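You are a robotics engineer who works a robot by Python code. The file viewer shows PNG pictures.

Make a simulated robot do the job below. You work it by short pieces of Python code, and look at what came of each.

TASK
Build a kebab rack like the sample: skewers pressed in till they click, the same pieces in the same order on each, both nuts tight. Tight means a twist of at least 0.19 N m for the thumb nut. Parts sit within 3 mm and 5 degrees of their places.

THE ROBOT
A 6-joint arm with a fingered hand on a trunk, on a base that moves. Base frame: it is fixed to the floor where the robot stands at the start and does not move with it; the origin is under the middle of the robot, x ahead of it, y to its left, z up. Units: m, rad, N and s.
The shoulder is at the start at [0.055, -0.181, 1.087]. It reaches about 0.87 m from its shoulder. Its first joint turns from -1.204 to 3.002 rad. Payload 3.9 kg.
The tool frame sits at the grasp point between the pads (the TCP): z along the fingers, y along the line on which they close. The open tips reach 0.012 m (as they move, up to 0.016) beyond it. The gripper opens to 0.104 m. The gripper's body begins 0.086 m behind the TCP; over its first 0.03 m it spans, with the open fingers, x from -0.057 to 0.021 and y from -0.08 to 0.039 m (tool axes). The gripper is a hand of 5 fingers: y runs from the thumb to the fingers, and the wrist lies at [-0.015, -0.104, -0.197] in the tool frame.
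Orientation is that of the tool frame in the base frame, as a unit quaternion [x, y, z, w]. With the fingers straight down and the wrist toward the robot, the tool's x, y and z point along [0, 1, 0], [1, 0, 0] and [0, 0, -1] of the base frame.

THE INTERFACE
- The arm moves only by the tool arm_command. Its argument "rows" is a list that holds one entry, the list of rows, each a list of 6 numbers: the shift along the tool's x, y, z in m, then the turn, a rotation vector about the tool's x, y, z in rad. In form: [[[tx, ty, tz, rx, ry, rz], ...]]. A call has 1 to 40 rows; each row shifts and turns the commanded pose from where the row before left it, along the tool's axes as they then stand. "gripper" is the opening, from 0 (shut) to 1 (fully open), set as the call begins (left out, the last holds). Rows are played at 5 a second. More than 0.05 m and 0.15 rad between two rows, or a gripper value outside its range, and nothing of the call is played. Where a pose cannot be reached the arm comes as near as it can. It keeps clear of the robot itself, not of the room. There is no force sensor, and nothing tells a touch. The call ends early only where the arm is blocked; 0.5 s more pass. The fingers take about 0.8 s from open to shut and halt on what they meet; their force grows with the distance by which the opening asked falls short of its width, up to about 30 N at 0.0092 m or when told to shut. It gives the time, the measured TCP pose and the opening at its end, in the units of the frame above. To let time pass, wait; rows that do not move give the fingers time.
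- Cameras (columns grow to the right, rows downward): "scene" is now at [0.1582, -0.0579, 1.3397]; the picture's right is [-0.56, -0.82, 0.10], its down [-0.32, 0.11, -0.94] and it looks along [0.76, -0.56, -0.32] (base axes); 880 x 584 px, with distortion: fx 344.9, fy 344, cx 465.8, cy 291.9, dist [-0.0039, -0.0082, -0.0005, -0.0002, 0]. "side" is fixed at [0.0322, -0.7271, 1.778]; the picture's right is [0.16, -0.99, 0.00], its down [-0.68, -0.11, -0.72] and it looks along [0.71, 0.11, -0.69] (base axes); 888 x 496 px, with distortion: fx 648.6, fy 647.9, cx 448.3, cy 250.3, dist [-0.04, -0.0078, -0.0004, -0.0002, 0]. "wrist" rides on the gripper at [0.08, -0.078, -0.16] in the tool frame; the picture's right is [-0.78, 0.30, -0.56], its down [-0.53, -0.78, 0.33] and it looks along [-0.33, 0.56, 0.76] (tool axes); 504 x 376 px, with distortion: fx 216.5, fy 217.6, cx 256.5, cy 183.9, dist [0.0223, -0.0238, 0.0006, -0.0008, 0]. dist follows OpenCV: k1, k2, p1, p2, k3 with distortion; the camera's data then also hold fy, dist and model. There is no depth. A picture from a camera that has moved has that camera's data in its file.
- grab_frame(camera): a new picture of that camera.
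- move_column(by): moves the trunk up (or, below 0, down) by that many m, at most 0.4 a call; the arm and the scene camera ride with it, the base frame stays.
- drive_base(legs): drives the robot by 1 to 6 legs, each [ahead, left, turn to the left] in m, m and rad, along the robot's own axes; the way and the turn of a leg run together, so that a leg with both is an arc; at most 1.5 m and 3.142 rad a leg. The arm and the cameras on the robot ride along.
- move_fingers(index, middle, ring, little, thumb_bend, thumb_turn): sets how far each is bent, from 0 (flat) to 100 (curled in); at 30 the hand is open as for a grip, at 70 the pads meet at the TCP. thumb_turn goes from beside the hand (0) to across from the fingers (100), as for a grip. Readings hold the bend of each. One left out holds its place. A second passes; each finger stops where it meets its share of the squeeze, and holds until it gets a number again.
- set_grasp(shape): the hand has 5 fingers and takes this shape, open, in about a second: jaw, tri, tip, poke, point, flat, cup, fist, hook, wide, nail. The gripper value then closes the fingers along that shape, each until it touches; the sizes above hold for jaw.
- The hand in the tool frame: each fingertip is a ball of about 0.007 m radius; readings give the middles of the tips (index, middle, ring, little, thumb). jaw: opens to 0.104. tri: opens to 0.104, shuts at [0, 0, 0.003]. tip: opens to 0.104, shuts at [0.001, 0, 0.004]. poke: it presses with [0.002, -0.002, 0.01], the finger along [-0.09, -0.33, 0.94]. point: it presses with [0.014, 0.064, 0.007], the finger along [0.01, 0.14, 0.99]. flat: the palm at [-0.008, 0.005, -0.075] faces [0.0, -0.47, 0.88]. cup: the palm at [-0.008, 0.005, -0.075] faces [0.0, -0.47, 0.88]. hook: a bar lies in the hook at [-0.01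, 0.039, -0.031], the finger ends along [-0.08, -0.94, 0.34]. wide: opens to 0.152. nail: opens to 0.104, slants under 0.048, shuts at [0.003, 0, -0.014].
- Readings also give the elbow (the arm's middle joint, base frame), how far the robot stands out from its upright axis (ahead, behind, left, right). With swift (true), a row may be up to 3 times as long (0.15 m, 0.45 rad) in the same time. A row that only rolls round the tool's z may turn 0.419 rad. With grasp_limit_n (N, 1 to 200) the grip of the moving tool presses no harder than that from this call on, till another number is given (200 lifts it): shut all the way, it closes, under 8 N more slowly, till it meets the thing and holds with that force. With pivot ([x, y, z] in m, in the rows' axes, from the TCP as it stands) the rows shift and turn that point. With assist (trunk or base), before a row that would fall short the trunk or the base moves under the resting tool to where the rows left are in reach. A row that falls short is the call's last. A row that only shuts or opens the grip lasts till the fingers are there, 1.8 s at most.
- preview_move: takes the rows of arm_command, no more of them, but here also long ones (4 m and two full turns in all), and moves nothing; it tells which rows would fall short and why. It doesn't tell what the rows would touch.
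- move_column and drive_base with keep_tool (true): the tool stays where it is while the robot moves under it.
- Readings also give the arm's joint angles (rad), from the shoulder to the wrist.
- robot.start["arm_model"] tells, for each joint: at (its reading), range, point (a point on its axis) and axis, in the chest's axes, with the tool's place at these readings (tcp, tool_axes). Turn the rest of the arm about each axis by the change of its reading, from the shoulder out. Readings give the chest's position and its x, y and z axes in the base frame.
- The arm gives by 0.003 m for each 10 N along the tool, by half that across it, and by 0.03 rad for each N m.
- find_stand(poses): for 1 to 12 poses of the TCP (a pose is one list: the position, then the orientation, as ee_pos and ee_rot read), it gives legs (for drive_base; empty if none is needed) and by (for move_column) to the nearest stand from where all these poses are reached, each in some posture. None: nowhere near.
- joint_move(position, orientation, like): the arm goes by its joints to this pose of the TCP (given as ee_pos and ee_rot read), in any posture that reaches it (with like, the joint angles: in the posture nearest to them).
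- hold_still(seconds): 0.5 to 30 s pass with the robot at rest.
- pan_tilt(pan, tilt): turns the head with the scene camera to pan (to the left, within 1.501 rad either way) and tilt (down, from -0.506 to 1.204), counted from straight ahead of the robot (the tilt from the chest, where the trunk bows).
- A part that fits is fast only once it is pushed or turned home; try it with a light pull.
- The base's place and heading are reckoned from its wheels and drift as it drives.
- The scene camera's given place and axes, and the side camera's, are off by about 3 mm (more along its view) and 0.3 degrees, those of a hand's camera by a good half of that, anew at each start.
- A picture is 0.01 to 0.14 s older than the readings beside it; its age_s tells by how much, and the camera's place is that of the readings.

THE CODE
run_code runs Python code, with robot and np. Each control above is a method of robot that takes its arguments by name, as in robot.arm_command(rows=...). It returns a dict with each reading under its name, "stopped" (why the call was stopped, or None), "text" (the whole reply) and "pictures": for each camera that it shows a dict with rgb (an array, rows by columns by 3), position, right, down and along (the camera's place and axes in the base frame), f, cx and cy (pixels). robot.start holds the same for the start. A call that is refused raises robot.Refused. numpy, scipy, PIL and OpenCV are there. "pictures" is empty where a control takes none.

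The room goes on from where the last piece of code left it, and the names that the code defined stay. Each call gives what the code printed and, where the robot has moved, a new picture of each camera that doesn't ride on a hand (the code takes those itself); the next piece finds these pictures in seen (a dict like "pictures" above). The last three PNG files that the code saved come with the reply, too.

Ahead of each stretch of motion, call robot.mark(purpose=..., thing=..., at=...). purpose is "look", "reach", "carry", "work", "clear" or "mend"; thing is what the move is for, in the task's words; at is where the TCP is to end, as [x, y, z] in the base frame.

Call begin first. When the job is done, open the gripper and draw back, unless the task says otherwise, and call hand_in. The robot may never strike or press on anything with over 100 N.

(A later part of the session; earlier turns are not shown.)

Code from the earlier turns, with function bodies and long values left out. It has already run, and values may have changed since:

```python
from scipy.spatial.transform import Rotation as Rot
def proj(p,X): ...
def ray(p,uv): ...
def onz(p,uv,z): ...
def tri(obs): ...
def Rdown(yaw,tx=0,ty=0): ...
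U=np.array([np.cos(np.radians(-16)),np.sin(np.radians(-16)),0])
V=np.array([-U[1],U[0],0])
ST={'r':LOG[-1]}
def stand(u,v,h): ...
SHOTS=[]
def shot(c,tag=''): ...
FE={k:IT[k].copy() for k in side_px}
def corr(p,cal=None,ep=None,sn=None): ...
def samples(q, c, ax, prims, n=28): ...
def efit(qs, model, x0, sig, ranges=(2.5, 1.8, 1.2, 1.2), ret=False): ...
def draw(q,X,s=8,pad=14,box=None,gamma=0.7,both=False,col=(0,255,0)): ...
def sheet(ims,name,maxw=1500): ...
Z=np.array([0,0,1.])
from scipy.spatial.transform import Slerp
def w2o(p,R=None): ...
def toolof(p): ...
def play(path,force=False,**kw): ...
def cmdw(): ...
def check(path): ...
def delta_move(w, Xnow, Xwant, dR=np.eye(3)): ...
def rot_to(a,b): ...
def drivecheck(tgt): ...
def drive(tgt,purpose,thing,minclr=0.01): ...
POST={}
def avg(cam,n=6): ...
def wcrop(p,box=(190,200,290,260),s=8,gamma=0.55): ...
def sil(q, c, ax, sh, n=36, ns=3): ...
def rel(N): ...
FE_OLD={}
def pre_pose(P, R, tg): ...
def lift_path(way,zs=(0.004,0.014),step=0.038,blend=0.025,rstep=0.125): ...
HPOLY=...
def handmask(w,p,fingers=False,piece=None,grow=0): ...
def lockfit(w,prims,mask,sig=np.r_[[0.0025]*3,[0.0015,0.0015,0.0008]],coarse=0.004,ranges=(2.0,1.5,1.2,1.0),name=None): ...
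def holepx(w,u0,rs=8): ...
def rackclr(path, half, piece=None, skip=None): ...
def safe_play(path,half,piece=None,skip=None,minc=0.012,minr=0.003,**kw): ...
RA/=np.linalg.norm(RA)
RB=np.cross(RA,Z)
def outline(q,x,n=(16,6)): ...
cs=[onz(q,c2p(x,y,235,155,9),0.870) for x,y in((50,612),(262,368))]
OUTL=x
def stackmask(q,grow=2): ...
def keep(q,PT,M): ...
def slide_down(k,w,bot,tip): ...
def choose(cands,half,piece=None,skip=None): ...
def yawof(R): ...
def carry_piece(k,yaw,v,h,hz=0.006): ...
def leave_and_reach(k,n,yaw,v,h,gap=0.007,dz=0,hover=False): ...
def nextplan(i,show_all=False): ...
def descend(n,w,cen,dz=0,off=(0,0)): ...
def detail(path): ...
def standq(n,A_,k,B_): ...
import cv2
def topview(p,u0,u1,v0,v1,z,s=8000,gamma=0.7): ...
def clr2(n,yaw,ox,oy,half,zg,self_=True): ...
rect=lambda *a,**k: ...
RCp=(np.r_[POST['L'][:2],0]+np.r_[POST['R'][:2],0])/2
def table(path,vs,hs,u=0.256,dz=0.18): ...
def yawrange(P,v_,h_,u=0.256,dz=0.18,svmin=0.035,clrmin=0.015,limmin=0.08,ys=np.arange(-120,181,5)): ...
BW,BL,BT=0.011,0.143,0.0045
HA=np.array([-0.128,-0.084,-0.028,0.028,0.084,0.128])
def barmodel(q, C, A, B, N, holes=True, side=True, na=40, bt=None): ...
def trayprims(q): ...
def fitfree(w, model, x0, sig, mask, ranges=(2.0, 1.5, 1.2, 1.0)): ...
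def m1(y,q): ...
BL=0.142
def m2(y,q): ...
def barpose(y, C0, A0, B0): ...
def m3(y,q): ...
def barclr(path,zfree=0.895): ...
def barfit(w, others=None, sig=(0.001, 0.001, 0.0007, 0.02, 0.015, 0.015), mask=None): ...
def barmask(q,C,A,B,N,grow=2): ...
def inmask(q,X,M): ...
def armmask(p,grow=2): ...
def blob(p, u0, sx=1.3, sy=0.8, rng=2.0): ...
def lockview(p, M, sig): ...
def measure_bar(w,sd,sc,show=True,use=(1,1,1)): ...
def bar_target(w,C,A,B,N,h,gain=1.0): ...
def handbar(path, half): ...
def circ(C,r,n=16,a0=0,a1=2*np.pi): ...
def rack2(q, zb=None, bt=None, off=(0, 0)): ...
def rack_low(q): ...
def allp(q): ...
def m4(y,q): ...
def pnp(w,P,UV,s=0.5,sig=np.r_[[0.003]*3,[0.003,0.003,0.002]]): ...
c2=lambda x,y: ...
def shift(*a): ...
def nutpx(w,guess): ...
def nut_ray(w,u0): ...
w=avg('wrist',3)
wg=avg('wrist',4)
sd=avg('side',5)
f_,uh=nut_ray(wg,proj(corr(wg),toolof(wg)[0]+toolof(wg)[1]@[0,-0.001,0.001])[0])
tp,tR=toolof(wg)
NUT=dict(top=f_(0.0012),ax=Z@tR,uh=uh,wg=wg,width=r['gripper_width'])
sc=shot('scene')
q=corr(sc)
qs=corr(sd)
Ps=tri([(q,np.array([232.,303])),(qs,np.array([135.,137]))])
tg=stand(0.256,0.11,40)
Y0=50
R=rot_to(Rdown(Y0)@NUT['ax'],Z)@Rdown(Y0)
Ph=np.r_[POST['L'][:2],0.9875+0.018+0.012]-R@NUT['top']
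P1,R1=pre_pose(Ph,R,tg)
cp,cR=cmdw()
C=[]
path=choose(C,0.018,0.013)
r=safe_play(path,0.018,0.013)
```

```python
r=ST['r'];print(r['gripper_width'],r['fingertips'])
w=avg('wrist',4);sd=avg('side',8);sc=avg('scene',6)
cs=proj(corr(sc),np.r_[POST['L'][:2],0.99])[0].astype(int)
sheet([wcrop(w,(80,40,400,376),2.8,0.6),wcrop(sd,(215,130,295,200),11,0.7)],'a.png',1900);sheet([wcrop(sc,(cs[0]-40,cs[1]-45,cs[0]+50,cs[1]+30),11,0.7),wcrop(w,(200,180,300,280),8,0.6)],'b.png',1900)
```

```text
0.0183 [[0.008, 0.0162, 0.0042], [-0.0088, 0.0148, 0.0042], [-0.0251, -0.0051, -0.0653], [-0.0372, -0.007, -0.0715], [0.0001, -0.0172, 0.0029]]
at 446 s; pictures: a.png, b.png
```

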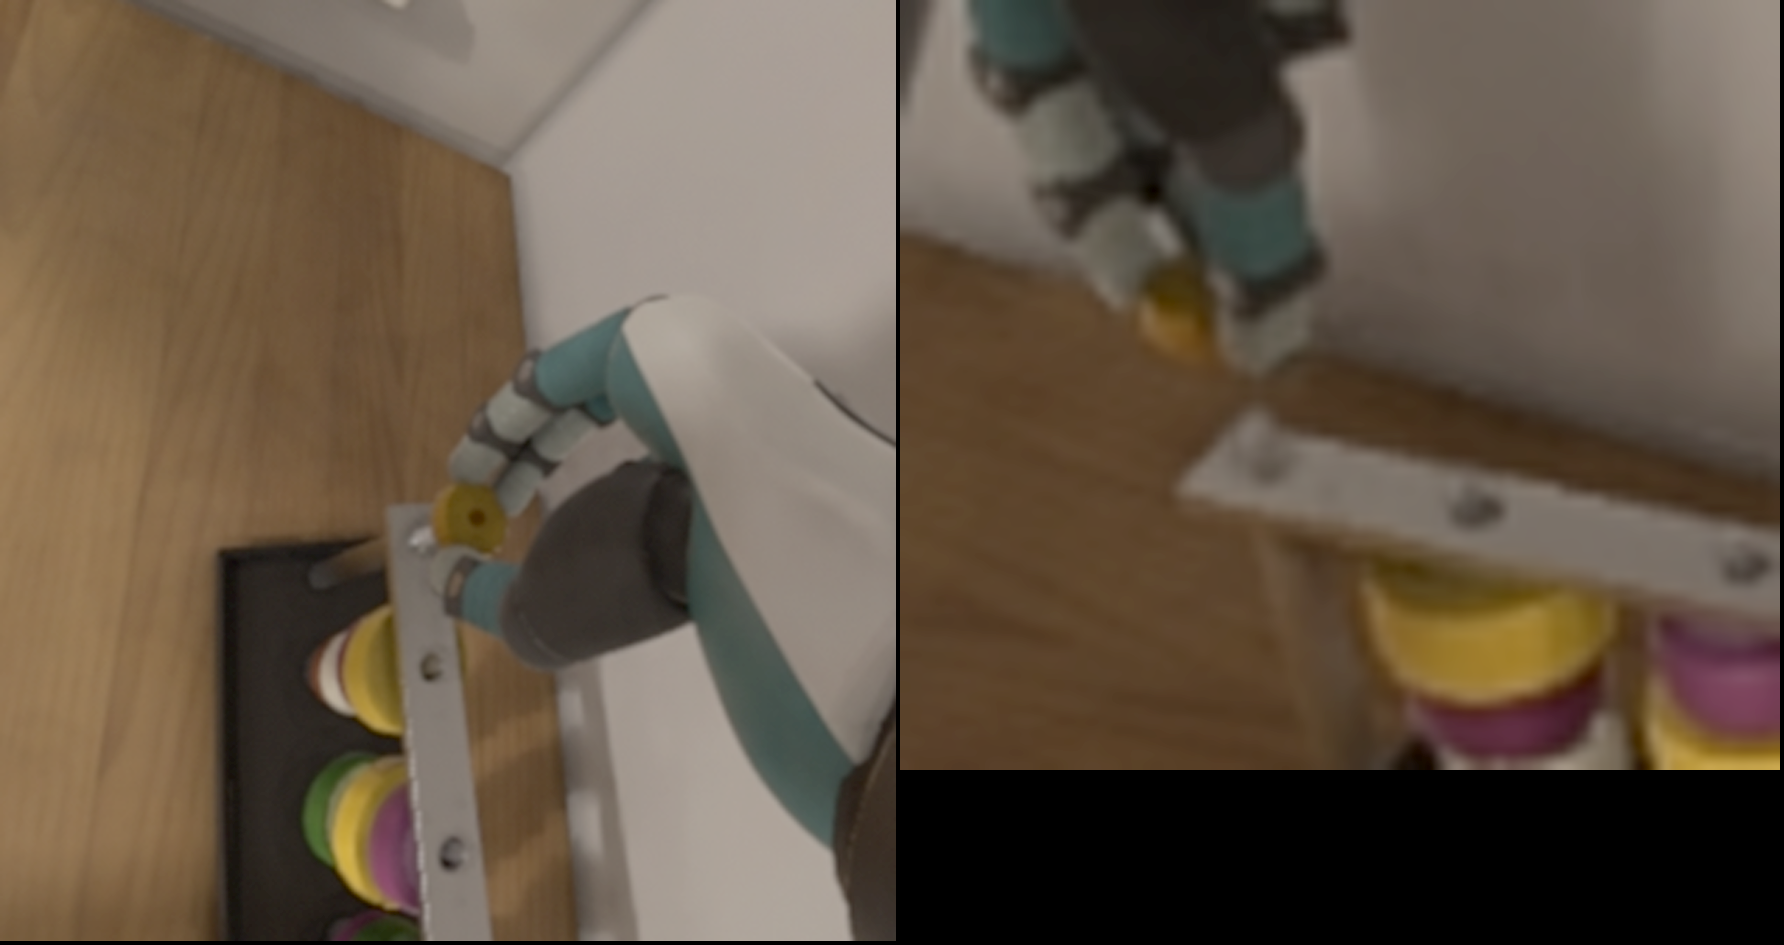

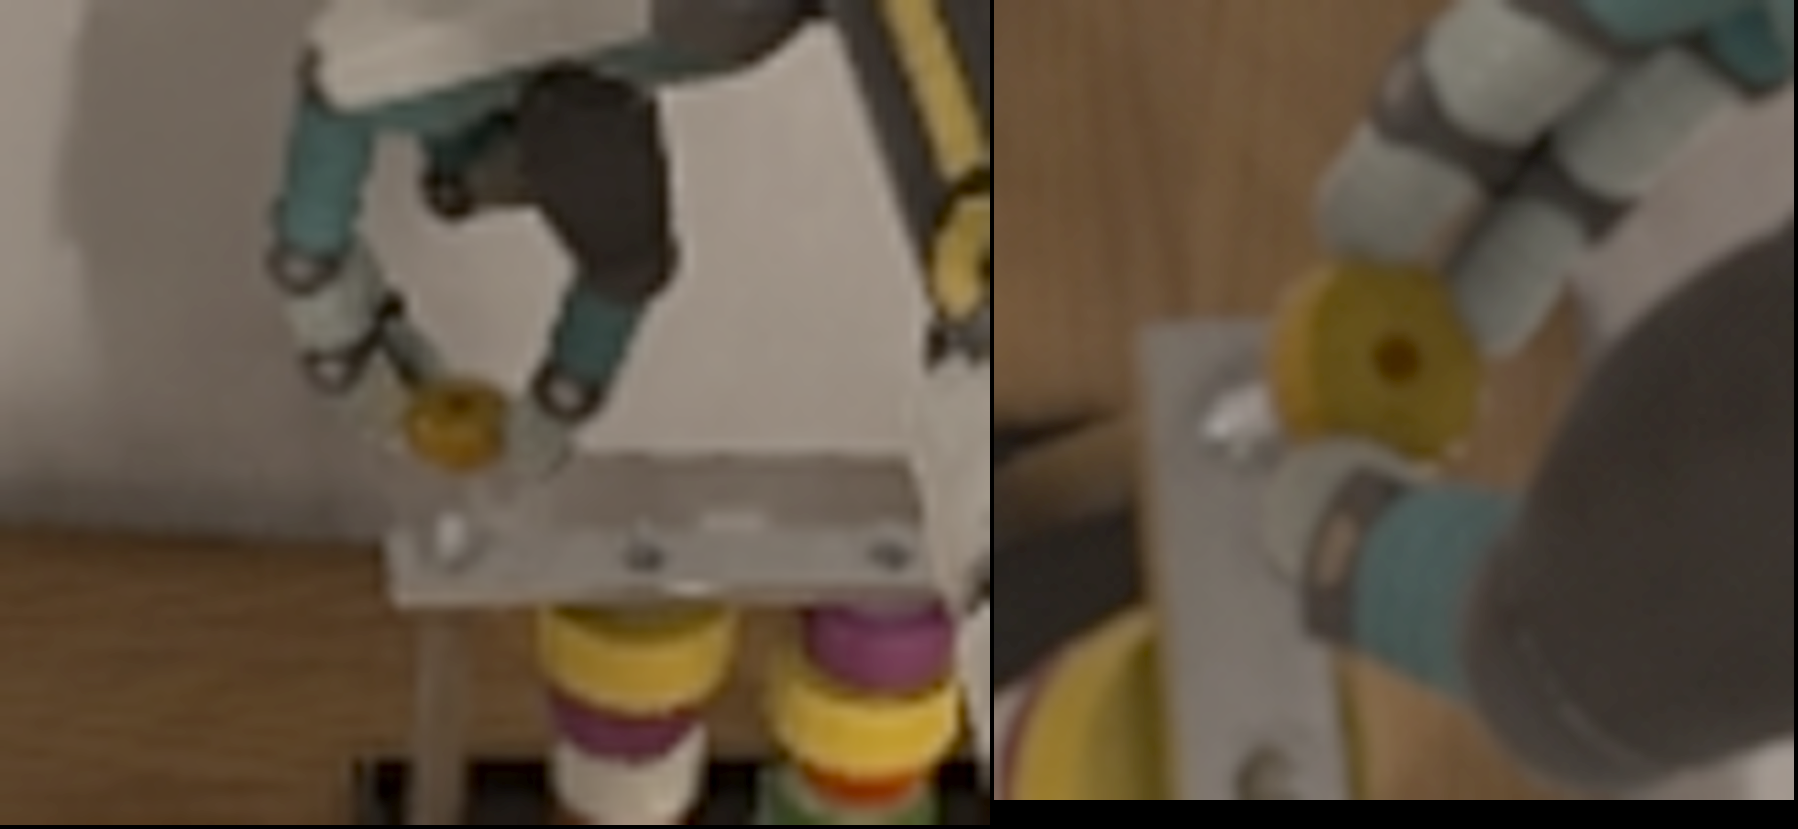

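```python
ZB=0.9769;BT=0.0046
def barmask(q,C,A,B,N,grow=2):
    M=np.zeros(q['rgb'].shape[:2],np.uint8);a=np.linspace(-BL,BL,25)
    for a0,a1 in zip(a,a[1:]):
        P=np.array([C+a_*A+sb*BW*B-sz*BT*N for a_ in(a0,a1) for sb in(-1,1) for sz in(0,1)]);d=P-q['position'];z_=d@q['along']
        if (z_>0.5*np.linalg.norm(d,axis=1)).all(): cv2.fillConvexPoly(M,cv2.convexHull(proj(q,P).round().astype(np.int32)),1)
    return cv2.dilate(M,np.ones((2*grow+1,)*2,np.uint8))>0
def front(q,PT):
    d=PT[0]-q['position'];ok=d@q['along']>0.52*np.linalg.norm(d,axis=1);return PT[0][ok],PT[1][ok]
def barprims(q):
    C=np.r_[RCp[:2],ZB];X,T=barmodel(q,C,-RA,RB,Z,holes=False,side=False,na=70);rel=q['position']-C;sg=np.sign(rel@RB)
    near=(np.abs((X-C)@RB-sg*BW)<1e-5)&(np.abs(T@RA)>0.999);A_=[(X,T)]
    if abs(rel@RB)>0.04: A_.append((X[near][::2]-BT*Z,T[near][::2]))
    for a_ in HA[1:5]: A_.append(circ(C+a_*RA,0.0045,10))
    M=stackmask(q,3)|barmask(q,C,-RA,RB,Z,3);A_.append(keep(q,front(q,outline(q,OUTL,(12,4))),M))
    for p in 'LR': A_.append(keep(q,front(q,samples(q,np.r_[POST[p][:2],0],Z,[('s',0.895,0.967,0.006,10)])),M))
    return front(q,(np.vstack([a_[0] for a_ in A_]),np.vstack([a_[1] for a_ in A_])))
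STUD={'L':np.r_[(RCp+0.1279*RA)[:2],0.9872],'R':np.r_[(RCp-0.1279*RA)[:2],0.9872]};NSH=[0.0126,0.004,0.0008,0.0008]
def nutmask(q,top,ax,grow=3):
    M=np.zeros(q['rgb'].shape[:2],np.uint8);uv=proj(q,np.vstack([sil(q,top-0.004*ax,ax,NSH)[0],sil(q,top-0.010*ax,ax,[0.008,0.002,.0003,.0003])[0]]));cv2.fillConvexPoly(M,cv2.convexHull(uv.round().astype(np.int32)),1);return cv2.dilate(M,np.ones((2*grow+1,)*2,np.uint8))>0
def measure_nut(s,w,sc=None,sd=None,coarse=0.004,show=True):
    w.setdefault('_c',{});tp,tR=toolof(w);hm=handmask(w,w,True);X=lockfit(w,barprims,hm|nutmask(corr(w),tp+tR@NUT['top'],tR@NUT['ax']),coarse=coarse)
    tp,tR=toolof(w);q=corr(w);uh=holepx(w,NUT['uh'],4);o,d=ray(q,uh);ax=tR@NUT['ax'];t0=tp+tR@NUT['top'];top=o+d*((t0-o)@ax)/(d@ax);bot=top-0.012*ax
    d_=bot-STUD[s];print('nut bottom - stud top: left,away,up',np.round([d_@RA*1e3,d_@RB*1e3,d_[2]*1e3],2),'axis',ax.round(3),'hole px moved',(uh-NUT['uh']).round(2))
    ims=[draw(q,np.vstack([X,sil(q,top-0.004*ax,ax,NSH)[0],[top,STUD[s]]]),3,8,gamma=0.6)] if show else []
    for p in(sc,sd):
        if p is None: continue
        p.setdefault('_c',{});M=armmask(p)|handmask(w,p,True,grow=1)
        if p['cam']=='scene': lockfit(p,barprims,M,sig=np.r_[[0.003]*3,[0.0003]*3],coarse=0.003,ranges=(1.5,1.2,1.0))
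        qp=corr(p);qp['mask']=handmask(w,p,True,grow=0);c=top-0.004*ax;lat=np.cross(Z,c-qp['position']);lat/=np.linalg.norm(lat)
        x,s_=efit([qp],lambda x,q:sil(q,c+lat*x[0]+Z*x[1],ax,NSH,n=30,ns=2),[0,0],[.0015,.0015],ranges=(1.5,1.2,1));print(p['cam'],'left,up',(x*1e3).round(1),'sd',(s_*1e3).round(1))
        if show: ims.append(draw(qp,np.vstack([sil(qp,c,ax,NSH)[0],[top,STUD[s],np.r_[STUD[s][:2],ZB]]]),12,12,gamma=0.7))
    if show: sheet(ims,'a.png',1900)
    return top,ax
top,ax=measure_nut('L',w,sc,sd)
```

```text
lock [-0.   1.1 -1.4  0.7  1.6 -0. ] n 92 mad 0.41
nut bottom - stud top: left,away,up [-0.48 -0.54 19.84] axis [ 0.002 -0.004  1.   ] hole px moved [0.03 0.2 ]
lock [-0.3 -0.6  0.2  2.1  0.   0. ] n 82 mad 0.17
scene left,up [0.2 0.2] sd [0.8 0.4]
side left,up [ 2.2 -1.3] sd [0.5 0.6]
at 446 s; pictures: a.png
```

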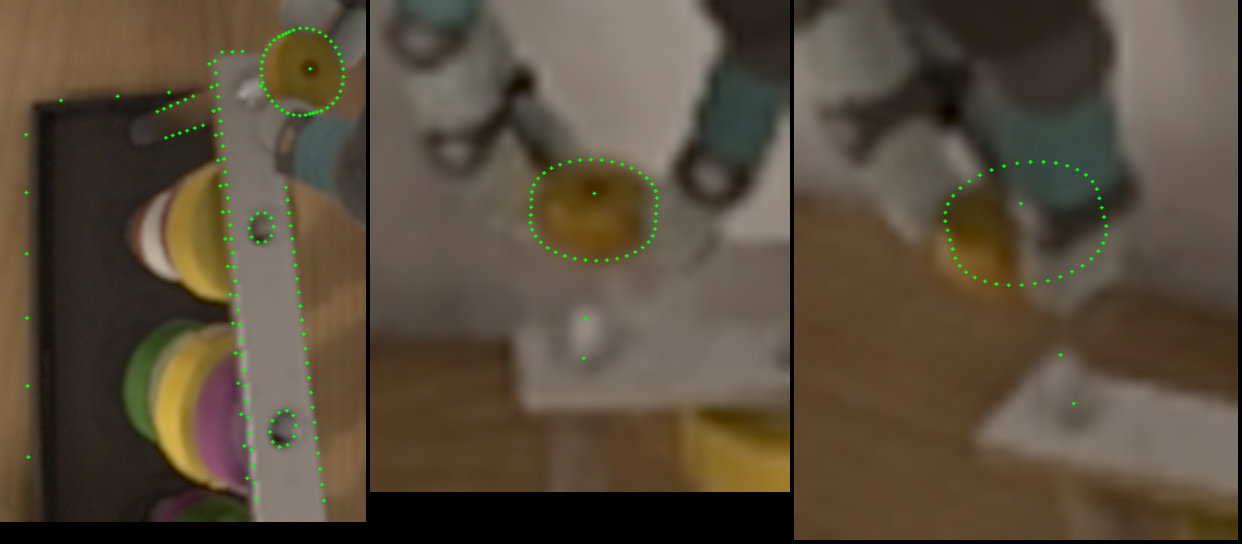

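```python
def nut_to(s,w,top,ax,h,prof=((0.7,0.3),(1,0.7),(1,0.95),(1,1)),gain=1.0):
    bot=top-0.012*ax;dR=rot_to(ax,Z) if np.hypot(*ax[:2])>0.008 else np.eye(3);want=np.r_[bot[:2]+(STUD[s]-bot)[:2]*gain,STUD[s][2]+h];p1,R1=delta_move(w,bot,want,dR);cp,cR=cmdw()
    path=[w2o(cp+(p1-cp)*[a_,a_,b_],R1) for a_,b_ in prof];return play(path)
r=nut_to('L',w,top,ax,0.0025)
w=avg('wrist',4);sc=avg('scene',6);top,ax=measure_nut('L',w,sc,None,coarse=0.003)
```

```text
t=447.2 rows=4 {'err': 0.0, 'sv': 0.042, 'clr': 0.044, 'lim': 0.53, 'dq': 0.04} world [ 1.0221 -0.1543  1.0037] err mm [-0.3  1.4  1.1] mrad [-1.  3.  0.] w 0.0183
lock [ 0.9  0.1 -1.   1.1  1.3  0. ] n 82 mad 0.3
nut bottom - stud top: left,away,up [-1.23  1.03  1.39] axis [ 0.002 -0.003  1.   ] hole px moved [0.01 0.13]
lock [-1.2 -0.6  0.7  1.4  0.   0. ] n 88 mad 0.19
scene left,up [-0.8  0.3] sd [0.5 0.4]
at 447 s; pictures: scene, side, a.png
```

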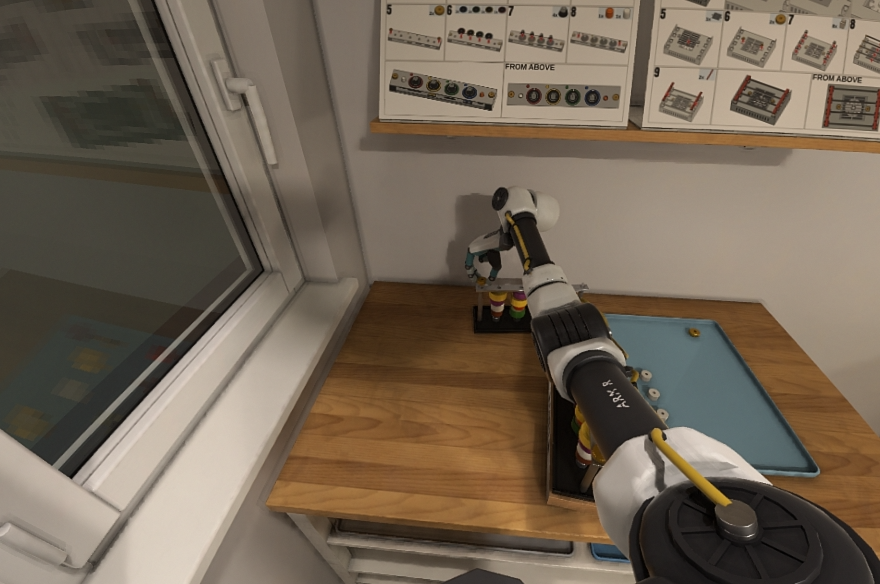

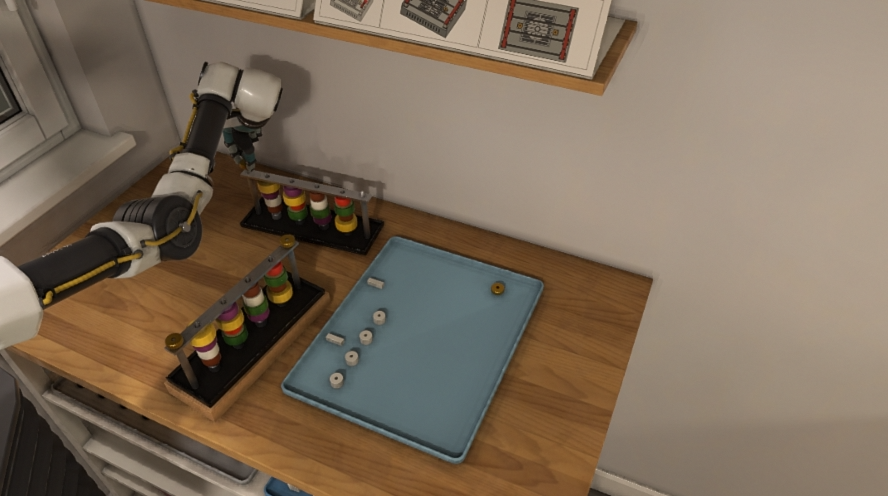

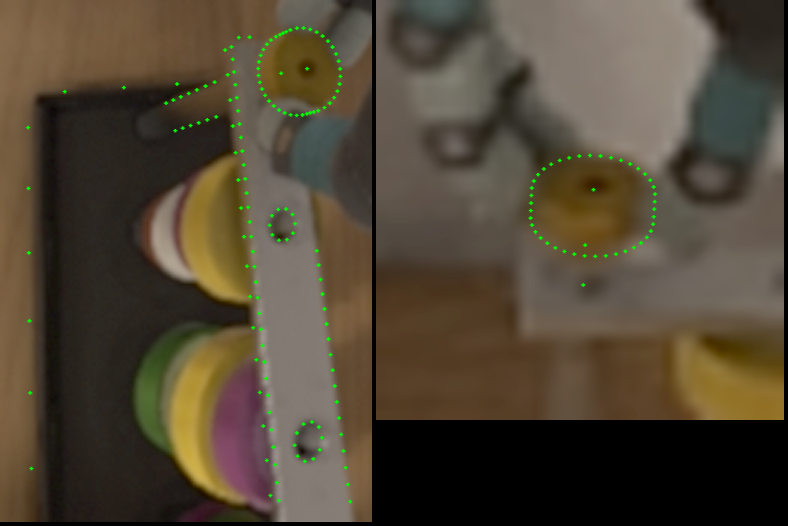

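```python
top2=top+np.array([0,0,0.0005])-RB*0.0004-RA*0.0002
r=nut_to('L',w,top2,ax,-0.003,prof=((1,0.05),(1,0.25),(1,0.6),(1,1),(1,1)));print(r['fingertips'])
w=avg('wrist',4);sc=avg('scene',6);top,ax=measure_nut('L',w,sc,None,coarse=0.003)
```

```text
t=448.2 rows=5 {'err': 0.0, 'sv': 0.042, 'clr': 0.056, 'lim': 0.55, 'dq': 0.03} world [ 1.0214 -0.1533  0.9999] err mm [-0.6  0.9  2.2] mrad [-1. -2.  1.] w 0.0178
[[0.0093, 0.016, 0.004], [-0.0088, 0.0148, 0.0042], [-0.0249, -0.0037, -0.0659], [-0.0372, -0.007, -0.0715], [0.0001, -0.0172, 0.0029]]
lock [-0.3 -0.7 -0.5  1.6 -0.1  0.1] n 74 mad 0.19
nut bottom - stud top: left,away,up [ 1.19 -0.01 -1.31] axis [-0.001 -0.003  1.   ] hole px moved [ 0.11 -0.21]
lock [-1.2 -0.5  1.3  1.4 -0.7  0. ] n 95 mad 0.19
scene left,up [-0.4  1.7] sd [0.5 0.3]
at 448 s; pictures: scene, side, a.png
```

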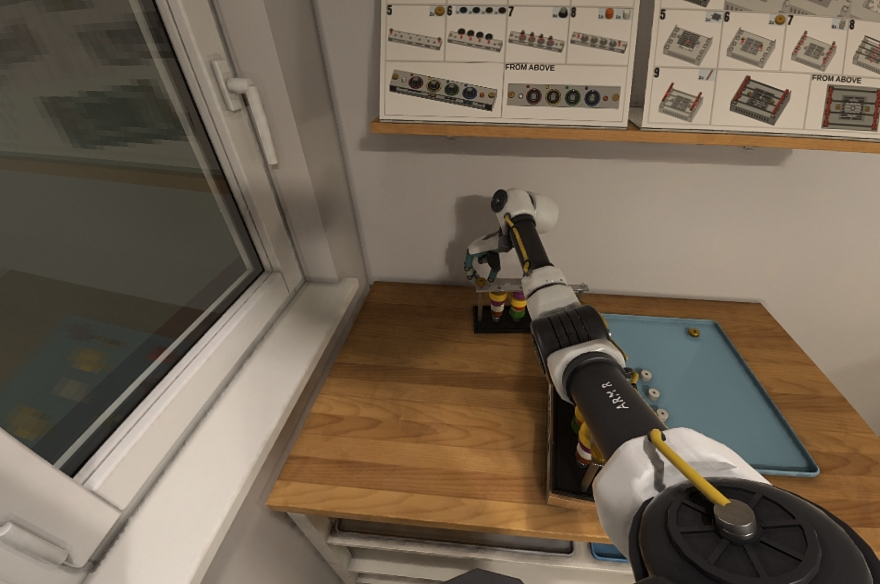

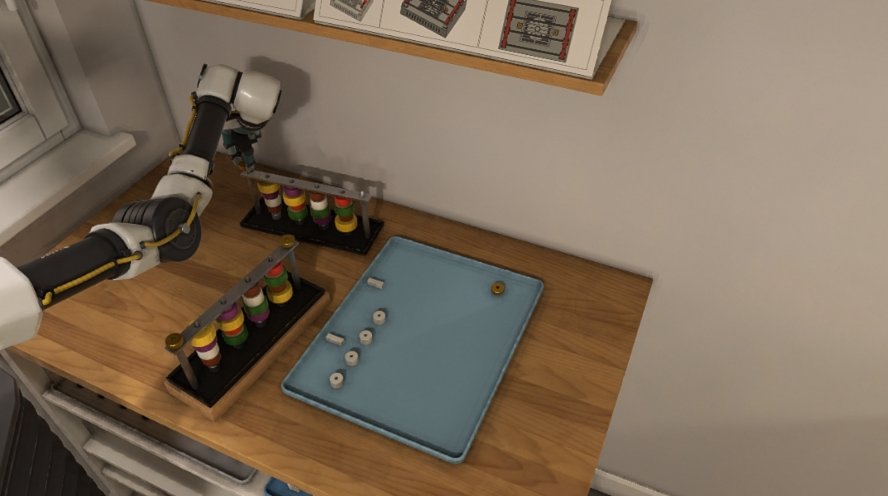

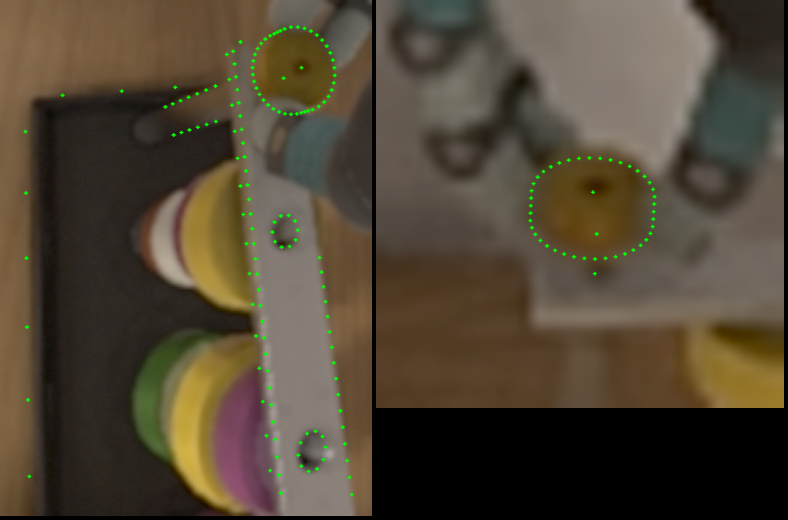

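```python
def turn_path(axis_pt,ang,n,shift=np.zeros(3),prof=None):
    # turn the commanded pose about the vertical through axis_pt (world) by ang; shift comes in over the first rows, its z evenly
    cp,cR=cmdw();wgt=np.ones(n);wgt[0]=0.6;wgt[-1]=0.6;fs=np.cumsum(wgt)/wgt.sum();out=[]
    for i,f in enumerate(fs):
        Rz=Rot.from_rotvec([0,0,ang*f]).as_matrix();a_=min(1,(i+1)/2);out.append(w2o(axis_pt+Rz@(cp-axis_pt)+shift*[a_,a_,f],Rz@cR))
    return out
def cmd_axis(w,top):
    # the nut's place as the commanded pose has it
    tp,tR=toolof(w);cp,cR=cmdw();return cp+cR@((top-tp)@tR)
A0=cmd_axis(w,top);path=turn_path(A0,np.radians(-55),8,shift=-RA*0.0009+Z*-0.0004);path+=path[-1:]
robot.mark(purpose='work',thing='thumb nut',at=[float(a_) for a_ in path[-1][0]]);r=play(path);print(r['fingertips'],r["joints allow a turn about the tool's z of"])
w=avg('wrist',4);sc=avg('scene',6);sd=avg('side',6);top,ax=measure_nut('L',w,sc,sd,coarse=0.003)
sheet([wcrop(w,(200,180,300,280),8,0.6),wcrop(sd,(225,145,275,195),16,0.7)],'b.png',1900)
```

```text
t=450.4 rows=9 {'err': 0.0, 'sv': 0.049, 'clr': 0.032, 'lim': 0.58, 'dq': 0.17} world [ 1.0203 -0.1528  1.0004] err mm [-0.4  2.5  3.1] mrad [ 2. -4. -2.] w 0.0183
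[[0.0093, 0.016, 0.004], [-0.0088, 0.0148, 0.0042], [-0.0249, -0.0037, -0.0659], [-0.0372, -0.007, -0.0715], [0.0017, -0.0174, 0.0029]] [1.222, -1.047]
lock [-0.9  1.4 -1.   0.5 -0.6  0.1] n 44 mad 0.39
nut bottom - stud top: left,away,up [-2.19 -0.94 -1.2 ] axis [-0.007 -0.004  1.   ] hole px moved [-0.24 -0.26]
lock [-1.7 -0.1  1.3  1.3 -0.6  0.1] n 155 mad 0.2
scene left,up [ 2.3 -0.7] sd [0.5 0.9]
side left,up [-0.6 -0.8] sd [1.3 0.5]
at 450 s; pictures: scene, side, a.png, b.png
```

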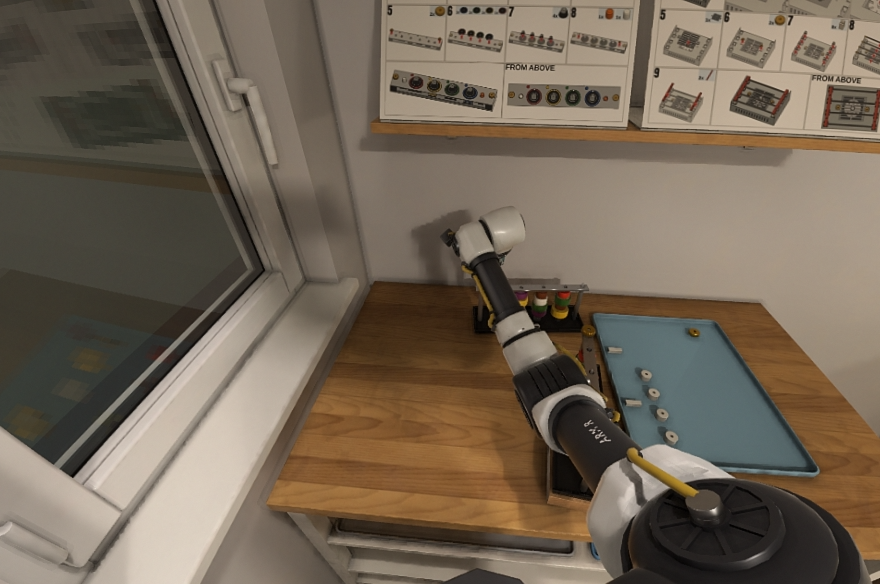

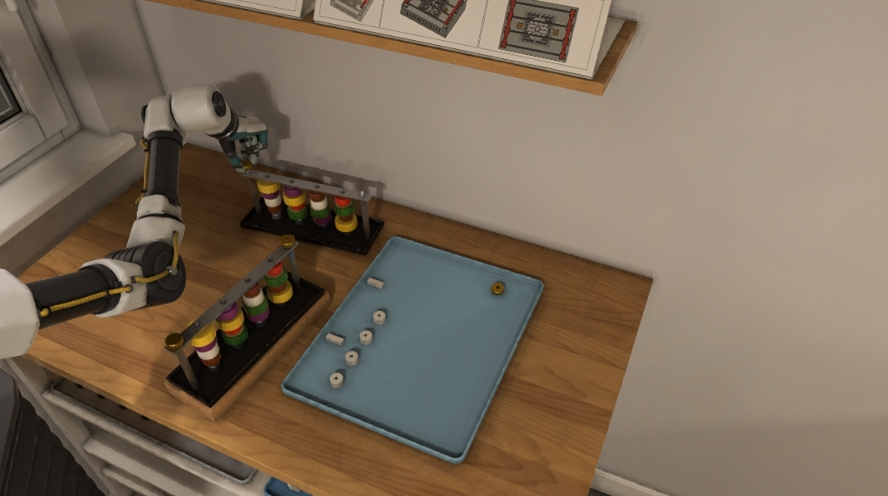

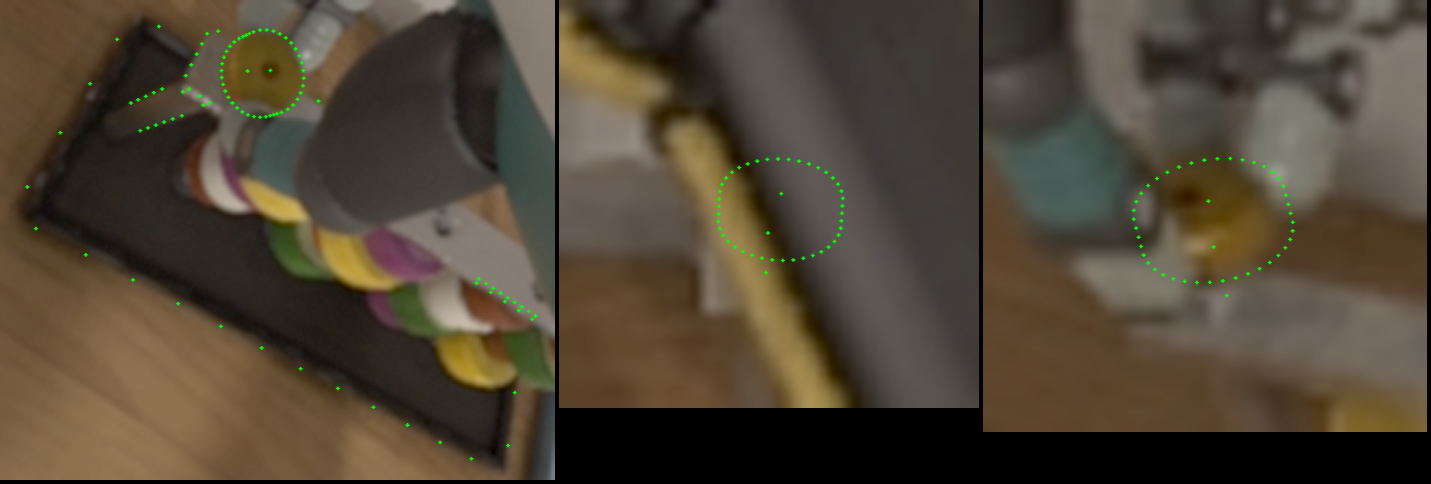

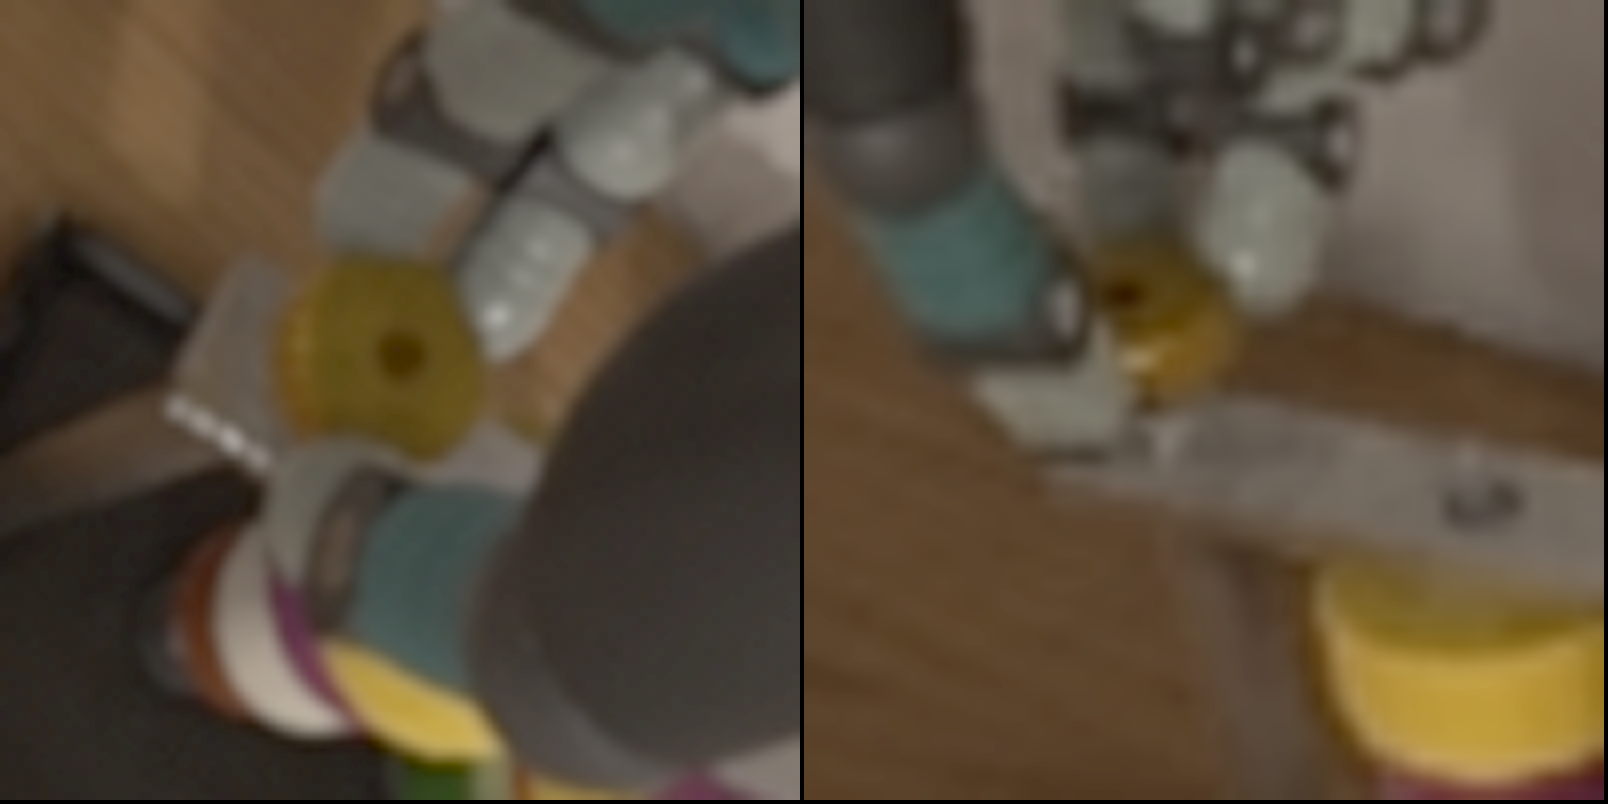

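```python
sides=[p for p in SHOTS if p['cam']=='side' and 'rgbf' in p];sb=[p for p in sides if p['i']>=424][:4];print([p['i'] for p in sides][-8:])
qs=corr(sd);uh_,amp=blob(sd,[244.3,162.8]);print('hole px',uh_,amp)
for z_ in(0.9769,0.9872,0.996,0.998,1.0): print(z_,proj(qs,np.r_[STUD['L'][:2],z_])[0])
print('per mm left',proj(qs,STUD['L']+RA*1e-3)[0]-proj(qs,STUD['L'])[0],'away',proj(qs,STUD['L']+RB*1e-3)[0]-proj(qs,STUD['L'])[0],'up',proj(qs,STUD['L']+Z*1e-3)[0]-proj(qs,STUD['L'])[0])
def marks(p,box,s,P,gamma=0.7):
    im=np.ascontiguousarray(wcrop(p,box,s,gamma));uv=proj(corr(p),np.array(P))
    for u_ in uv: cv2.circle(im,(int(round((u_[0]-box[0]+0.5)*s)),int(round((u_[1]-box[1]+0.5)*s))),2,(0,255,0),-1)
    return im
P_=[np.r_[STUD['L'][:2],z_] for z_ in(0.9769,0.9872,0.998)]+[np.r_[(RCp+0.084*RA)[:2],ZB]]+[np.r_[(RCp+BL*RA+sg*BW*RB)[:2],ZB] for sg in(1,-1)]
sheet([marks(p,(232,152,274,188),15,P_) for p in(sb[0],sb[2],sd)],'a.png',1900)
```

```text
[418, 421, 424, 427, 429, 431, 435, 443]
hole px [244.3266 163.0606] 25.062878463196824
0.9769 [247.8083 171.124 ]
0.9872 [246.7256 167.0744]
0.996 [245.792  163.5805]
0.998 [245.5787 162.782 ]
1.0 [245.365  161.9818]
per mm left [-0.4277 -0.0887] away [ 0.2551 -0.2807] up [-0.1057 -0.3954]
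at 450 s; pictures: a.png
```

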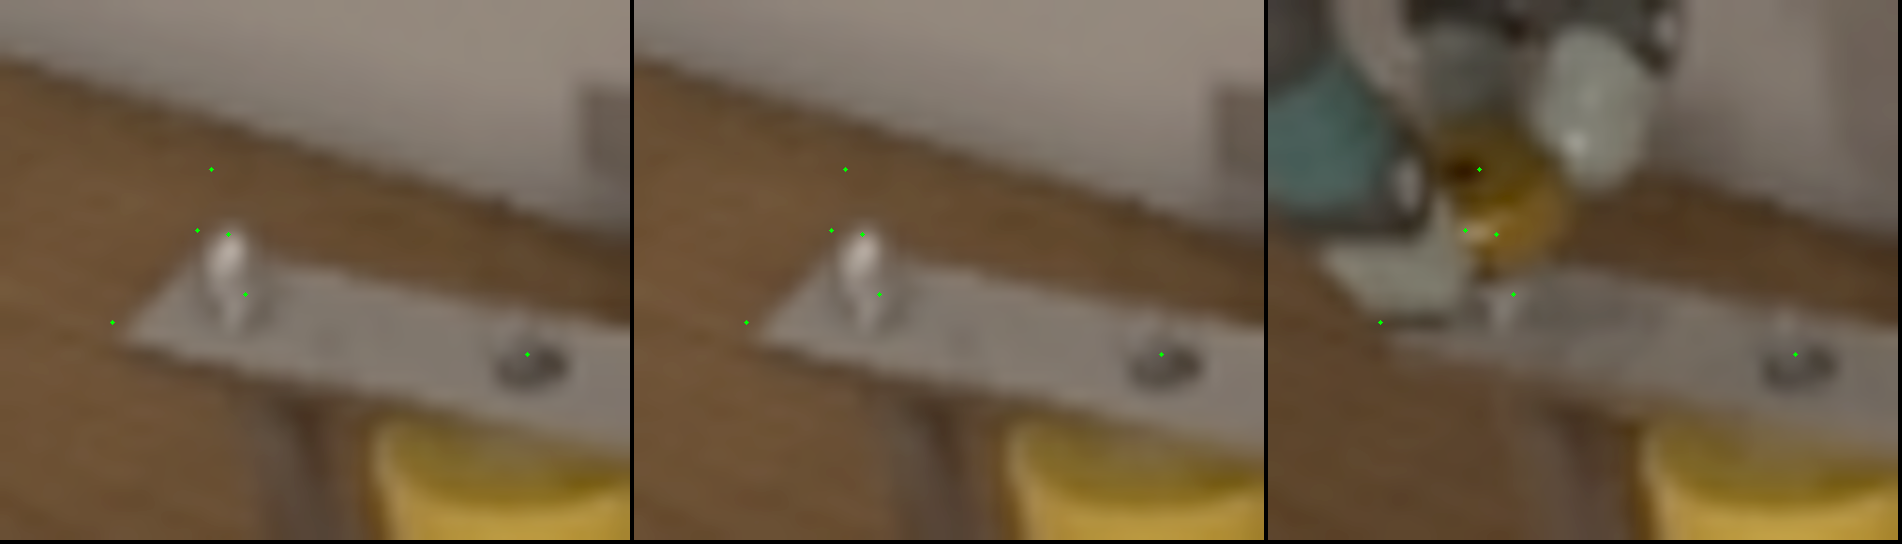

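```python
print(HPOLY.tolist())
def barprims(q):
    C=np.r_[RCp[:2],ZB];X,T=barmodel(q,C,-RA,RB,Z,holes=False,side=False,na=110);rel=q['position']-C;sg=np.sign(rel@RB)
    near=(np.abs((X-C)@RB-sg*BW)<1e-5)&(np.abs(T@RA)>0.999);A_=[(X,T)]
    if abs(rel@RB)>0.04: A_.append((X[near][::2]-BT*Z,T[near][::2]))
    for sg in(1,-1): b=np.linspace(-0.009,0.009,9)[:,None];A_.append((C+sg*BL*RA+b*RB,np.tile(RB,(9,1))))
    for a_ in HA[1:5]: A_.append(circ(C+a_*RA,0.0045,10))
    M=stackmask(q,3)|barmask(q,C,-RA,RB,Z,3)
    for p in 'LR': A_.append(keep(q,front(q,samples(q,np.r_[STUD[p][:2],0],Z,[('s',0.895,0.967,0.006,10)])),M))
    return front(q,(np.vstack([a_[0] for a_ in A_]),np.vstack([a_[1] for a_ in A_])))
top,ax=measure_nut('L',w,None,None,coarse=0.003,show=False)
q=corr(w);X=barprims(q)[0];uv=proj(q,X);X=X[(uv[:,0]>185)&(uv[:,0]<360)&(uv[:,1]>195)&(uv[:,1]<330)]
sheet([marks(w,(185,195,360,330),8,np.vstack([X,[top,STUD['L']]]),0.6)],'a.png',1900)
```

```text
[[276, 160], [300, 146], [330, 143], [372, 173], [504, 230], [504, 376], [378, 376], [373, 342], [343, 312], [326, 266], [310, 284], [290, 299], [266, 293], [256, 265], [273, 226], [296, 203]]
lock [-1.9  1.3  1.6  2.  -1.1  0. ] n 53 mad 0.35
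nut bottom - stud top: left,away,up [-2.39  0.82 -1.21] axis [-0.007 -0.003  1.   ] hole px moved [-0.24 -0.26]
at 450 s; pictures: a.png
```

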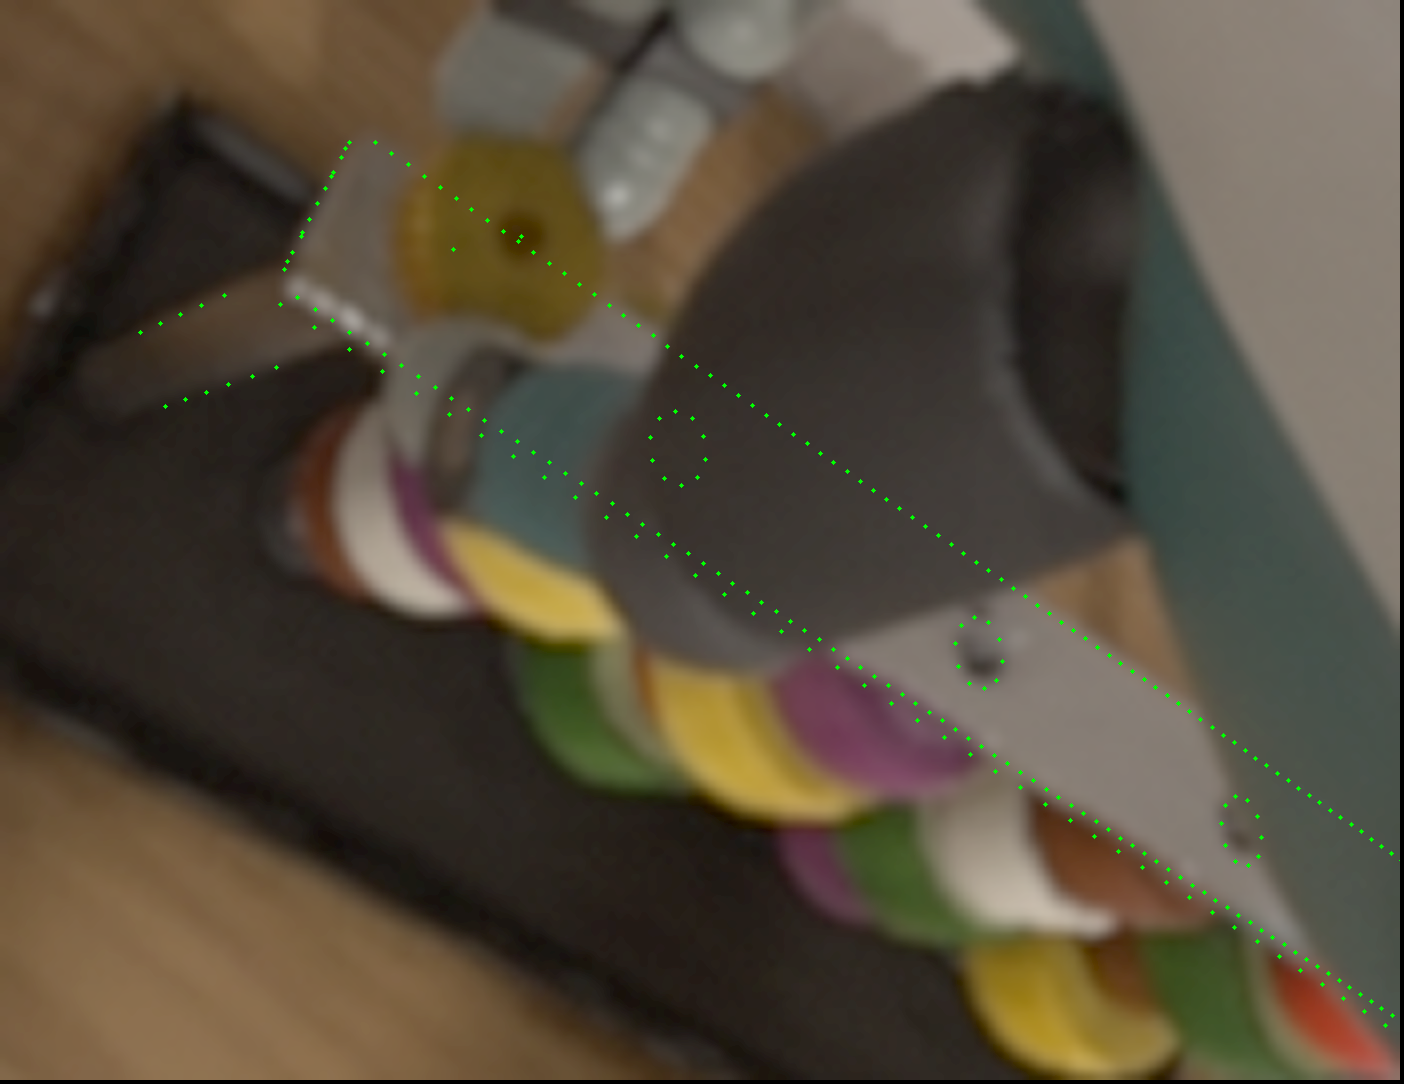

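```python
wl=[p for p in SHOTS if p['cam']=='wrist' and 'rgbf' in p][-4:];print([p['i'] for p in wl])
for p in wl:
    tp,tR=toolof(p);hm=handmask(p,p,True)|nutmask(corr(p),tp+tR@NUT['top'],tR@NUT['ax']);lockfit(p,barprims,hm,sig=np.r_[[0.0025]*3,[0.003,0.003,0.004]],coarse=0.003,ranges=(2.0,1.5,1.2,1.0,1.0))
    tp,tR=toolof(p);q=corr(p);uh=holepx(p,NUT['uh'],4);o,d=ray(q,uh);ax=tR@NUT['ax'];t0=tp+tR@NUT['top'];top=o+d*((t0-o)@ax)/(d@ax);d_=top-STUD['L'];dd=d/d[2]
    print('  top: left,away',np.round([d_@RA*1e3,d_@RB*1e3],2),'above bar',round((top[2]-ZB)*1e3,2),'per mm up',np.round([dd@RA,dd@RB],2),'reading z',p['read']['ee_pos'][2])
w423=SHOTS[423];print(w423['cam'])
q=corr(w423);Cs=np.r_[STUD['R'][:2],ZB];n_=q['position']-Cs;n_[2]=0;n_/=np.linalg.norm(n_);lat=np.cross(Z,n_)
ims=[rect(w423,Cs,Z,lat,-0.012,0.022,-0.015,0.015,s=22000,grid=0.002)]
w403=SHOTS[403];q=corr(w403);Sn,_=tri([(q,np.array([371.3,51.3])),(corr(sb[0]),np.array([155+(1638-844+.5)/6-.5,225+88.5/6-.5]))]);print(Sn,_,Sn@U,Sn@V)
n_=q['position']-Sn;n_[2]=0;n_/=np.linalg.norm(n_);lat=np.cross(Z,n_);print('elev',(q['position']-Sn)[2]/np.linalg.norm((q['position']-Sn)[:2]),np.linalg.norm((q['position']-Sn)[:2]))
ims.append(rect(w403,Sn,Z,lat,-0.026,0.008,-0.02,0.02,s=22000,grid=0.002));sheet(ims,'a.png',1900)
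```

```text
[434, 437, 439, 441]
lock [-0.6  0.  -2.8 -0.1  2.4  1.1] n 122 mad 0.26
  top: left,away [-0.08 -1.23] above bar 43.36 per mm up [-0.17 -0.67] reading z 1.0199
lock [ 0.7  0.9  1.7  4.6  1.3 -5.4] n 98 mad 0.19
  top: left,away [-0.47  4.29] above bar 18.19 per mm up [-0.17 -0.67] reading z 1.0037
lock [-0.3  0.4 -1.4  1.5  0.2  1. ] n 96 mad 0.23
  top: left,away [ 1.35 -0.33] above bar 21.7 per mm up [-0.17 -0.67] reading z 0.9999
lock [-2.6  2.3  2.   1.9 -0.8  0.5] n 52 mad 0.29
  top: left,away [-2.28  0.55] above bar 21.54 per mm up [ 0.45 -0.53] reading z 1.0004
wrist
[ 0.7972 -0.321   1.0171] [array([0.31, 0.08]), array([-0.07,  0.12])] 0.8548211772488659 -0.08878886848940974
elev 0.2078994284414621 0.20496815793643358
at 450 s; pictures: a.png
```

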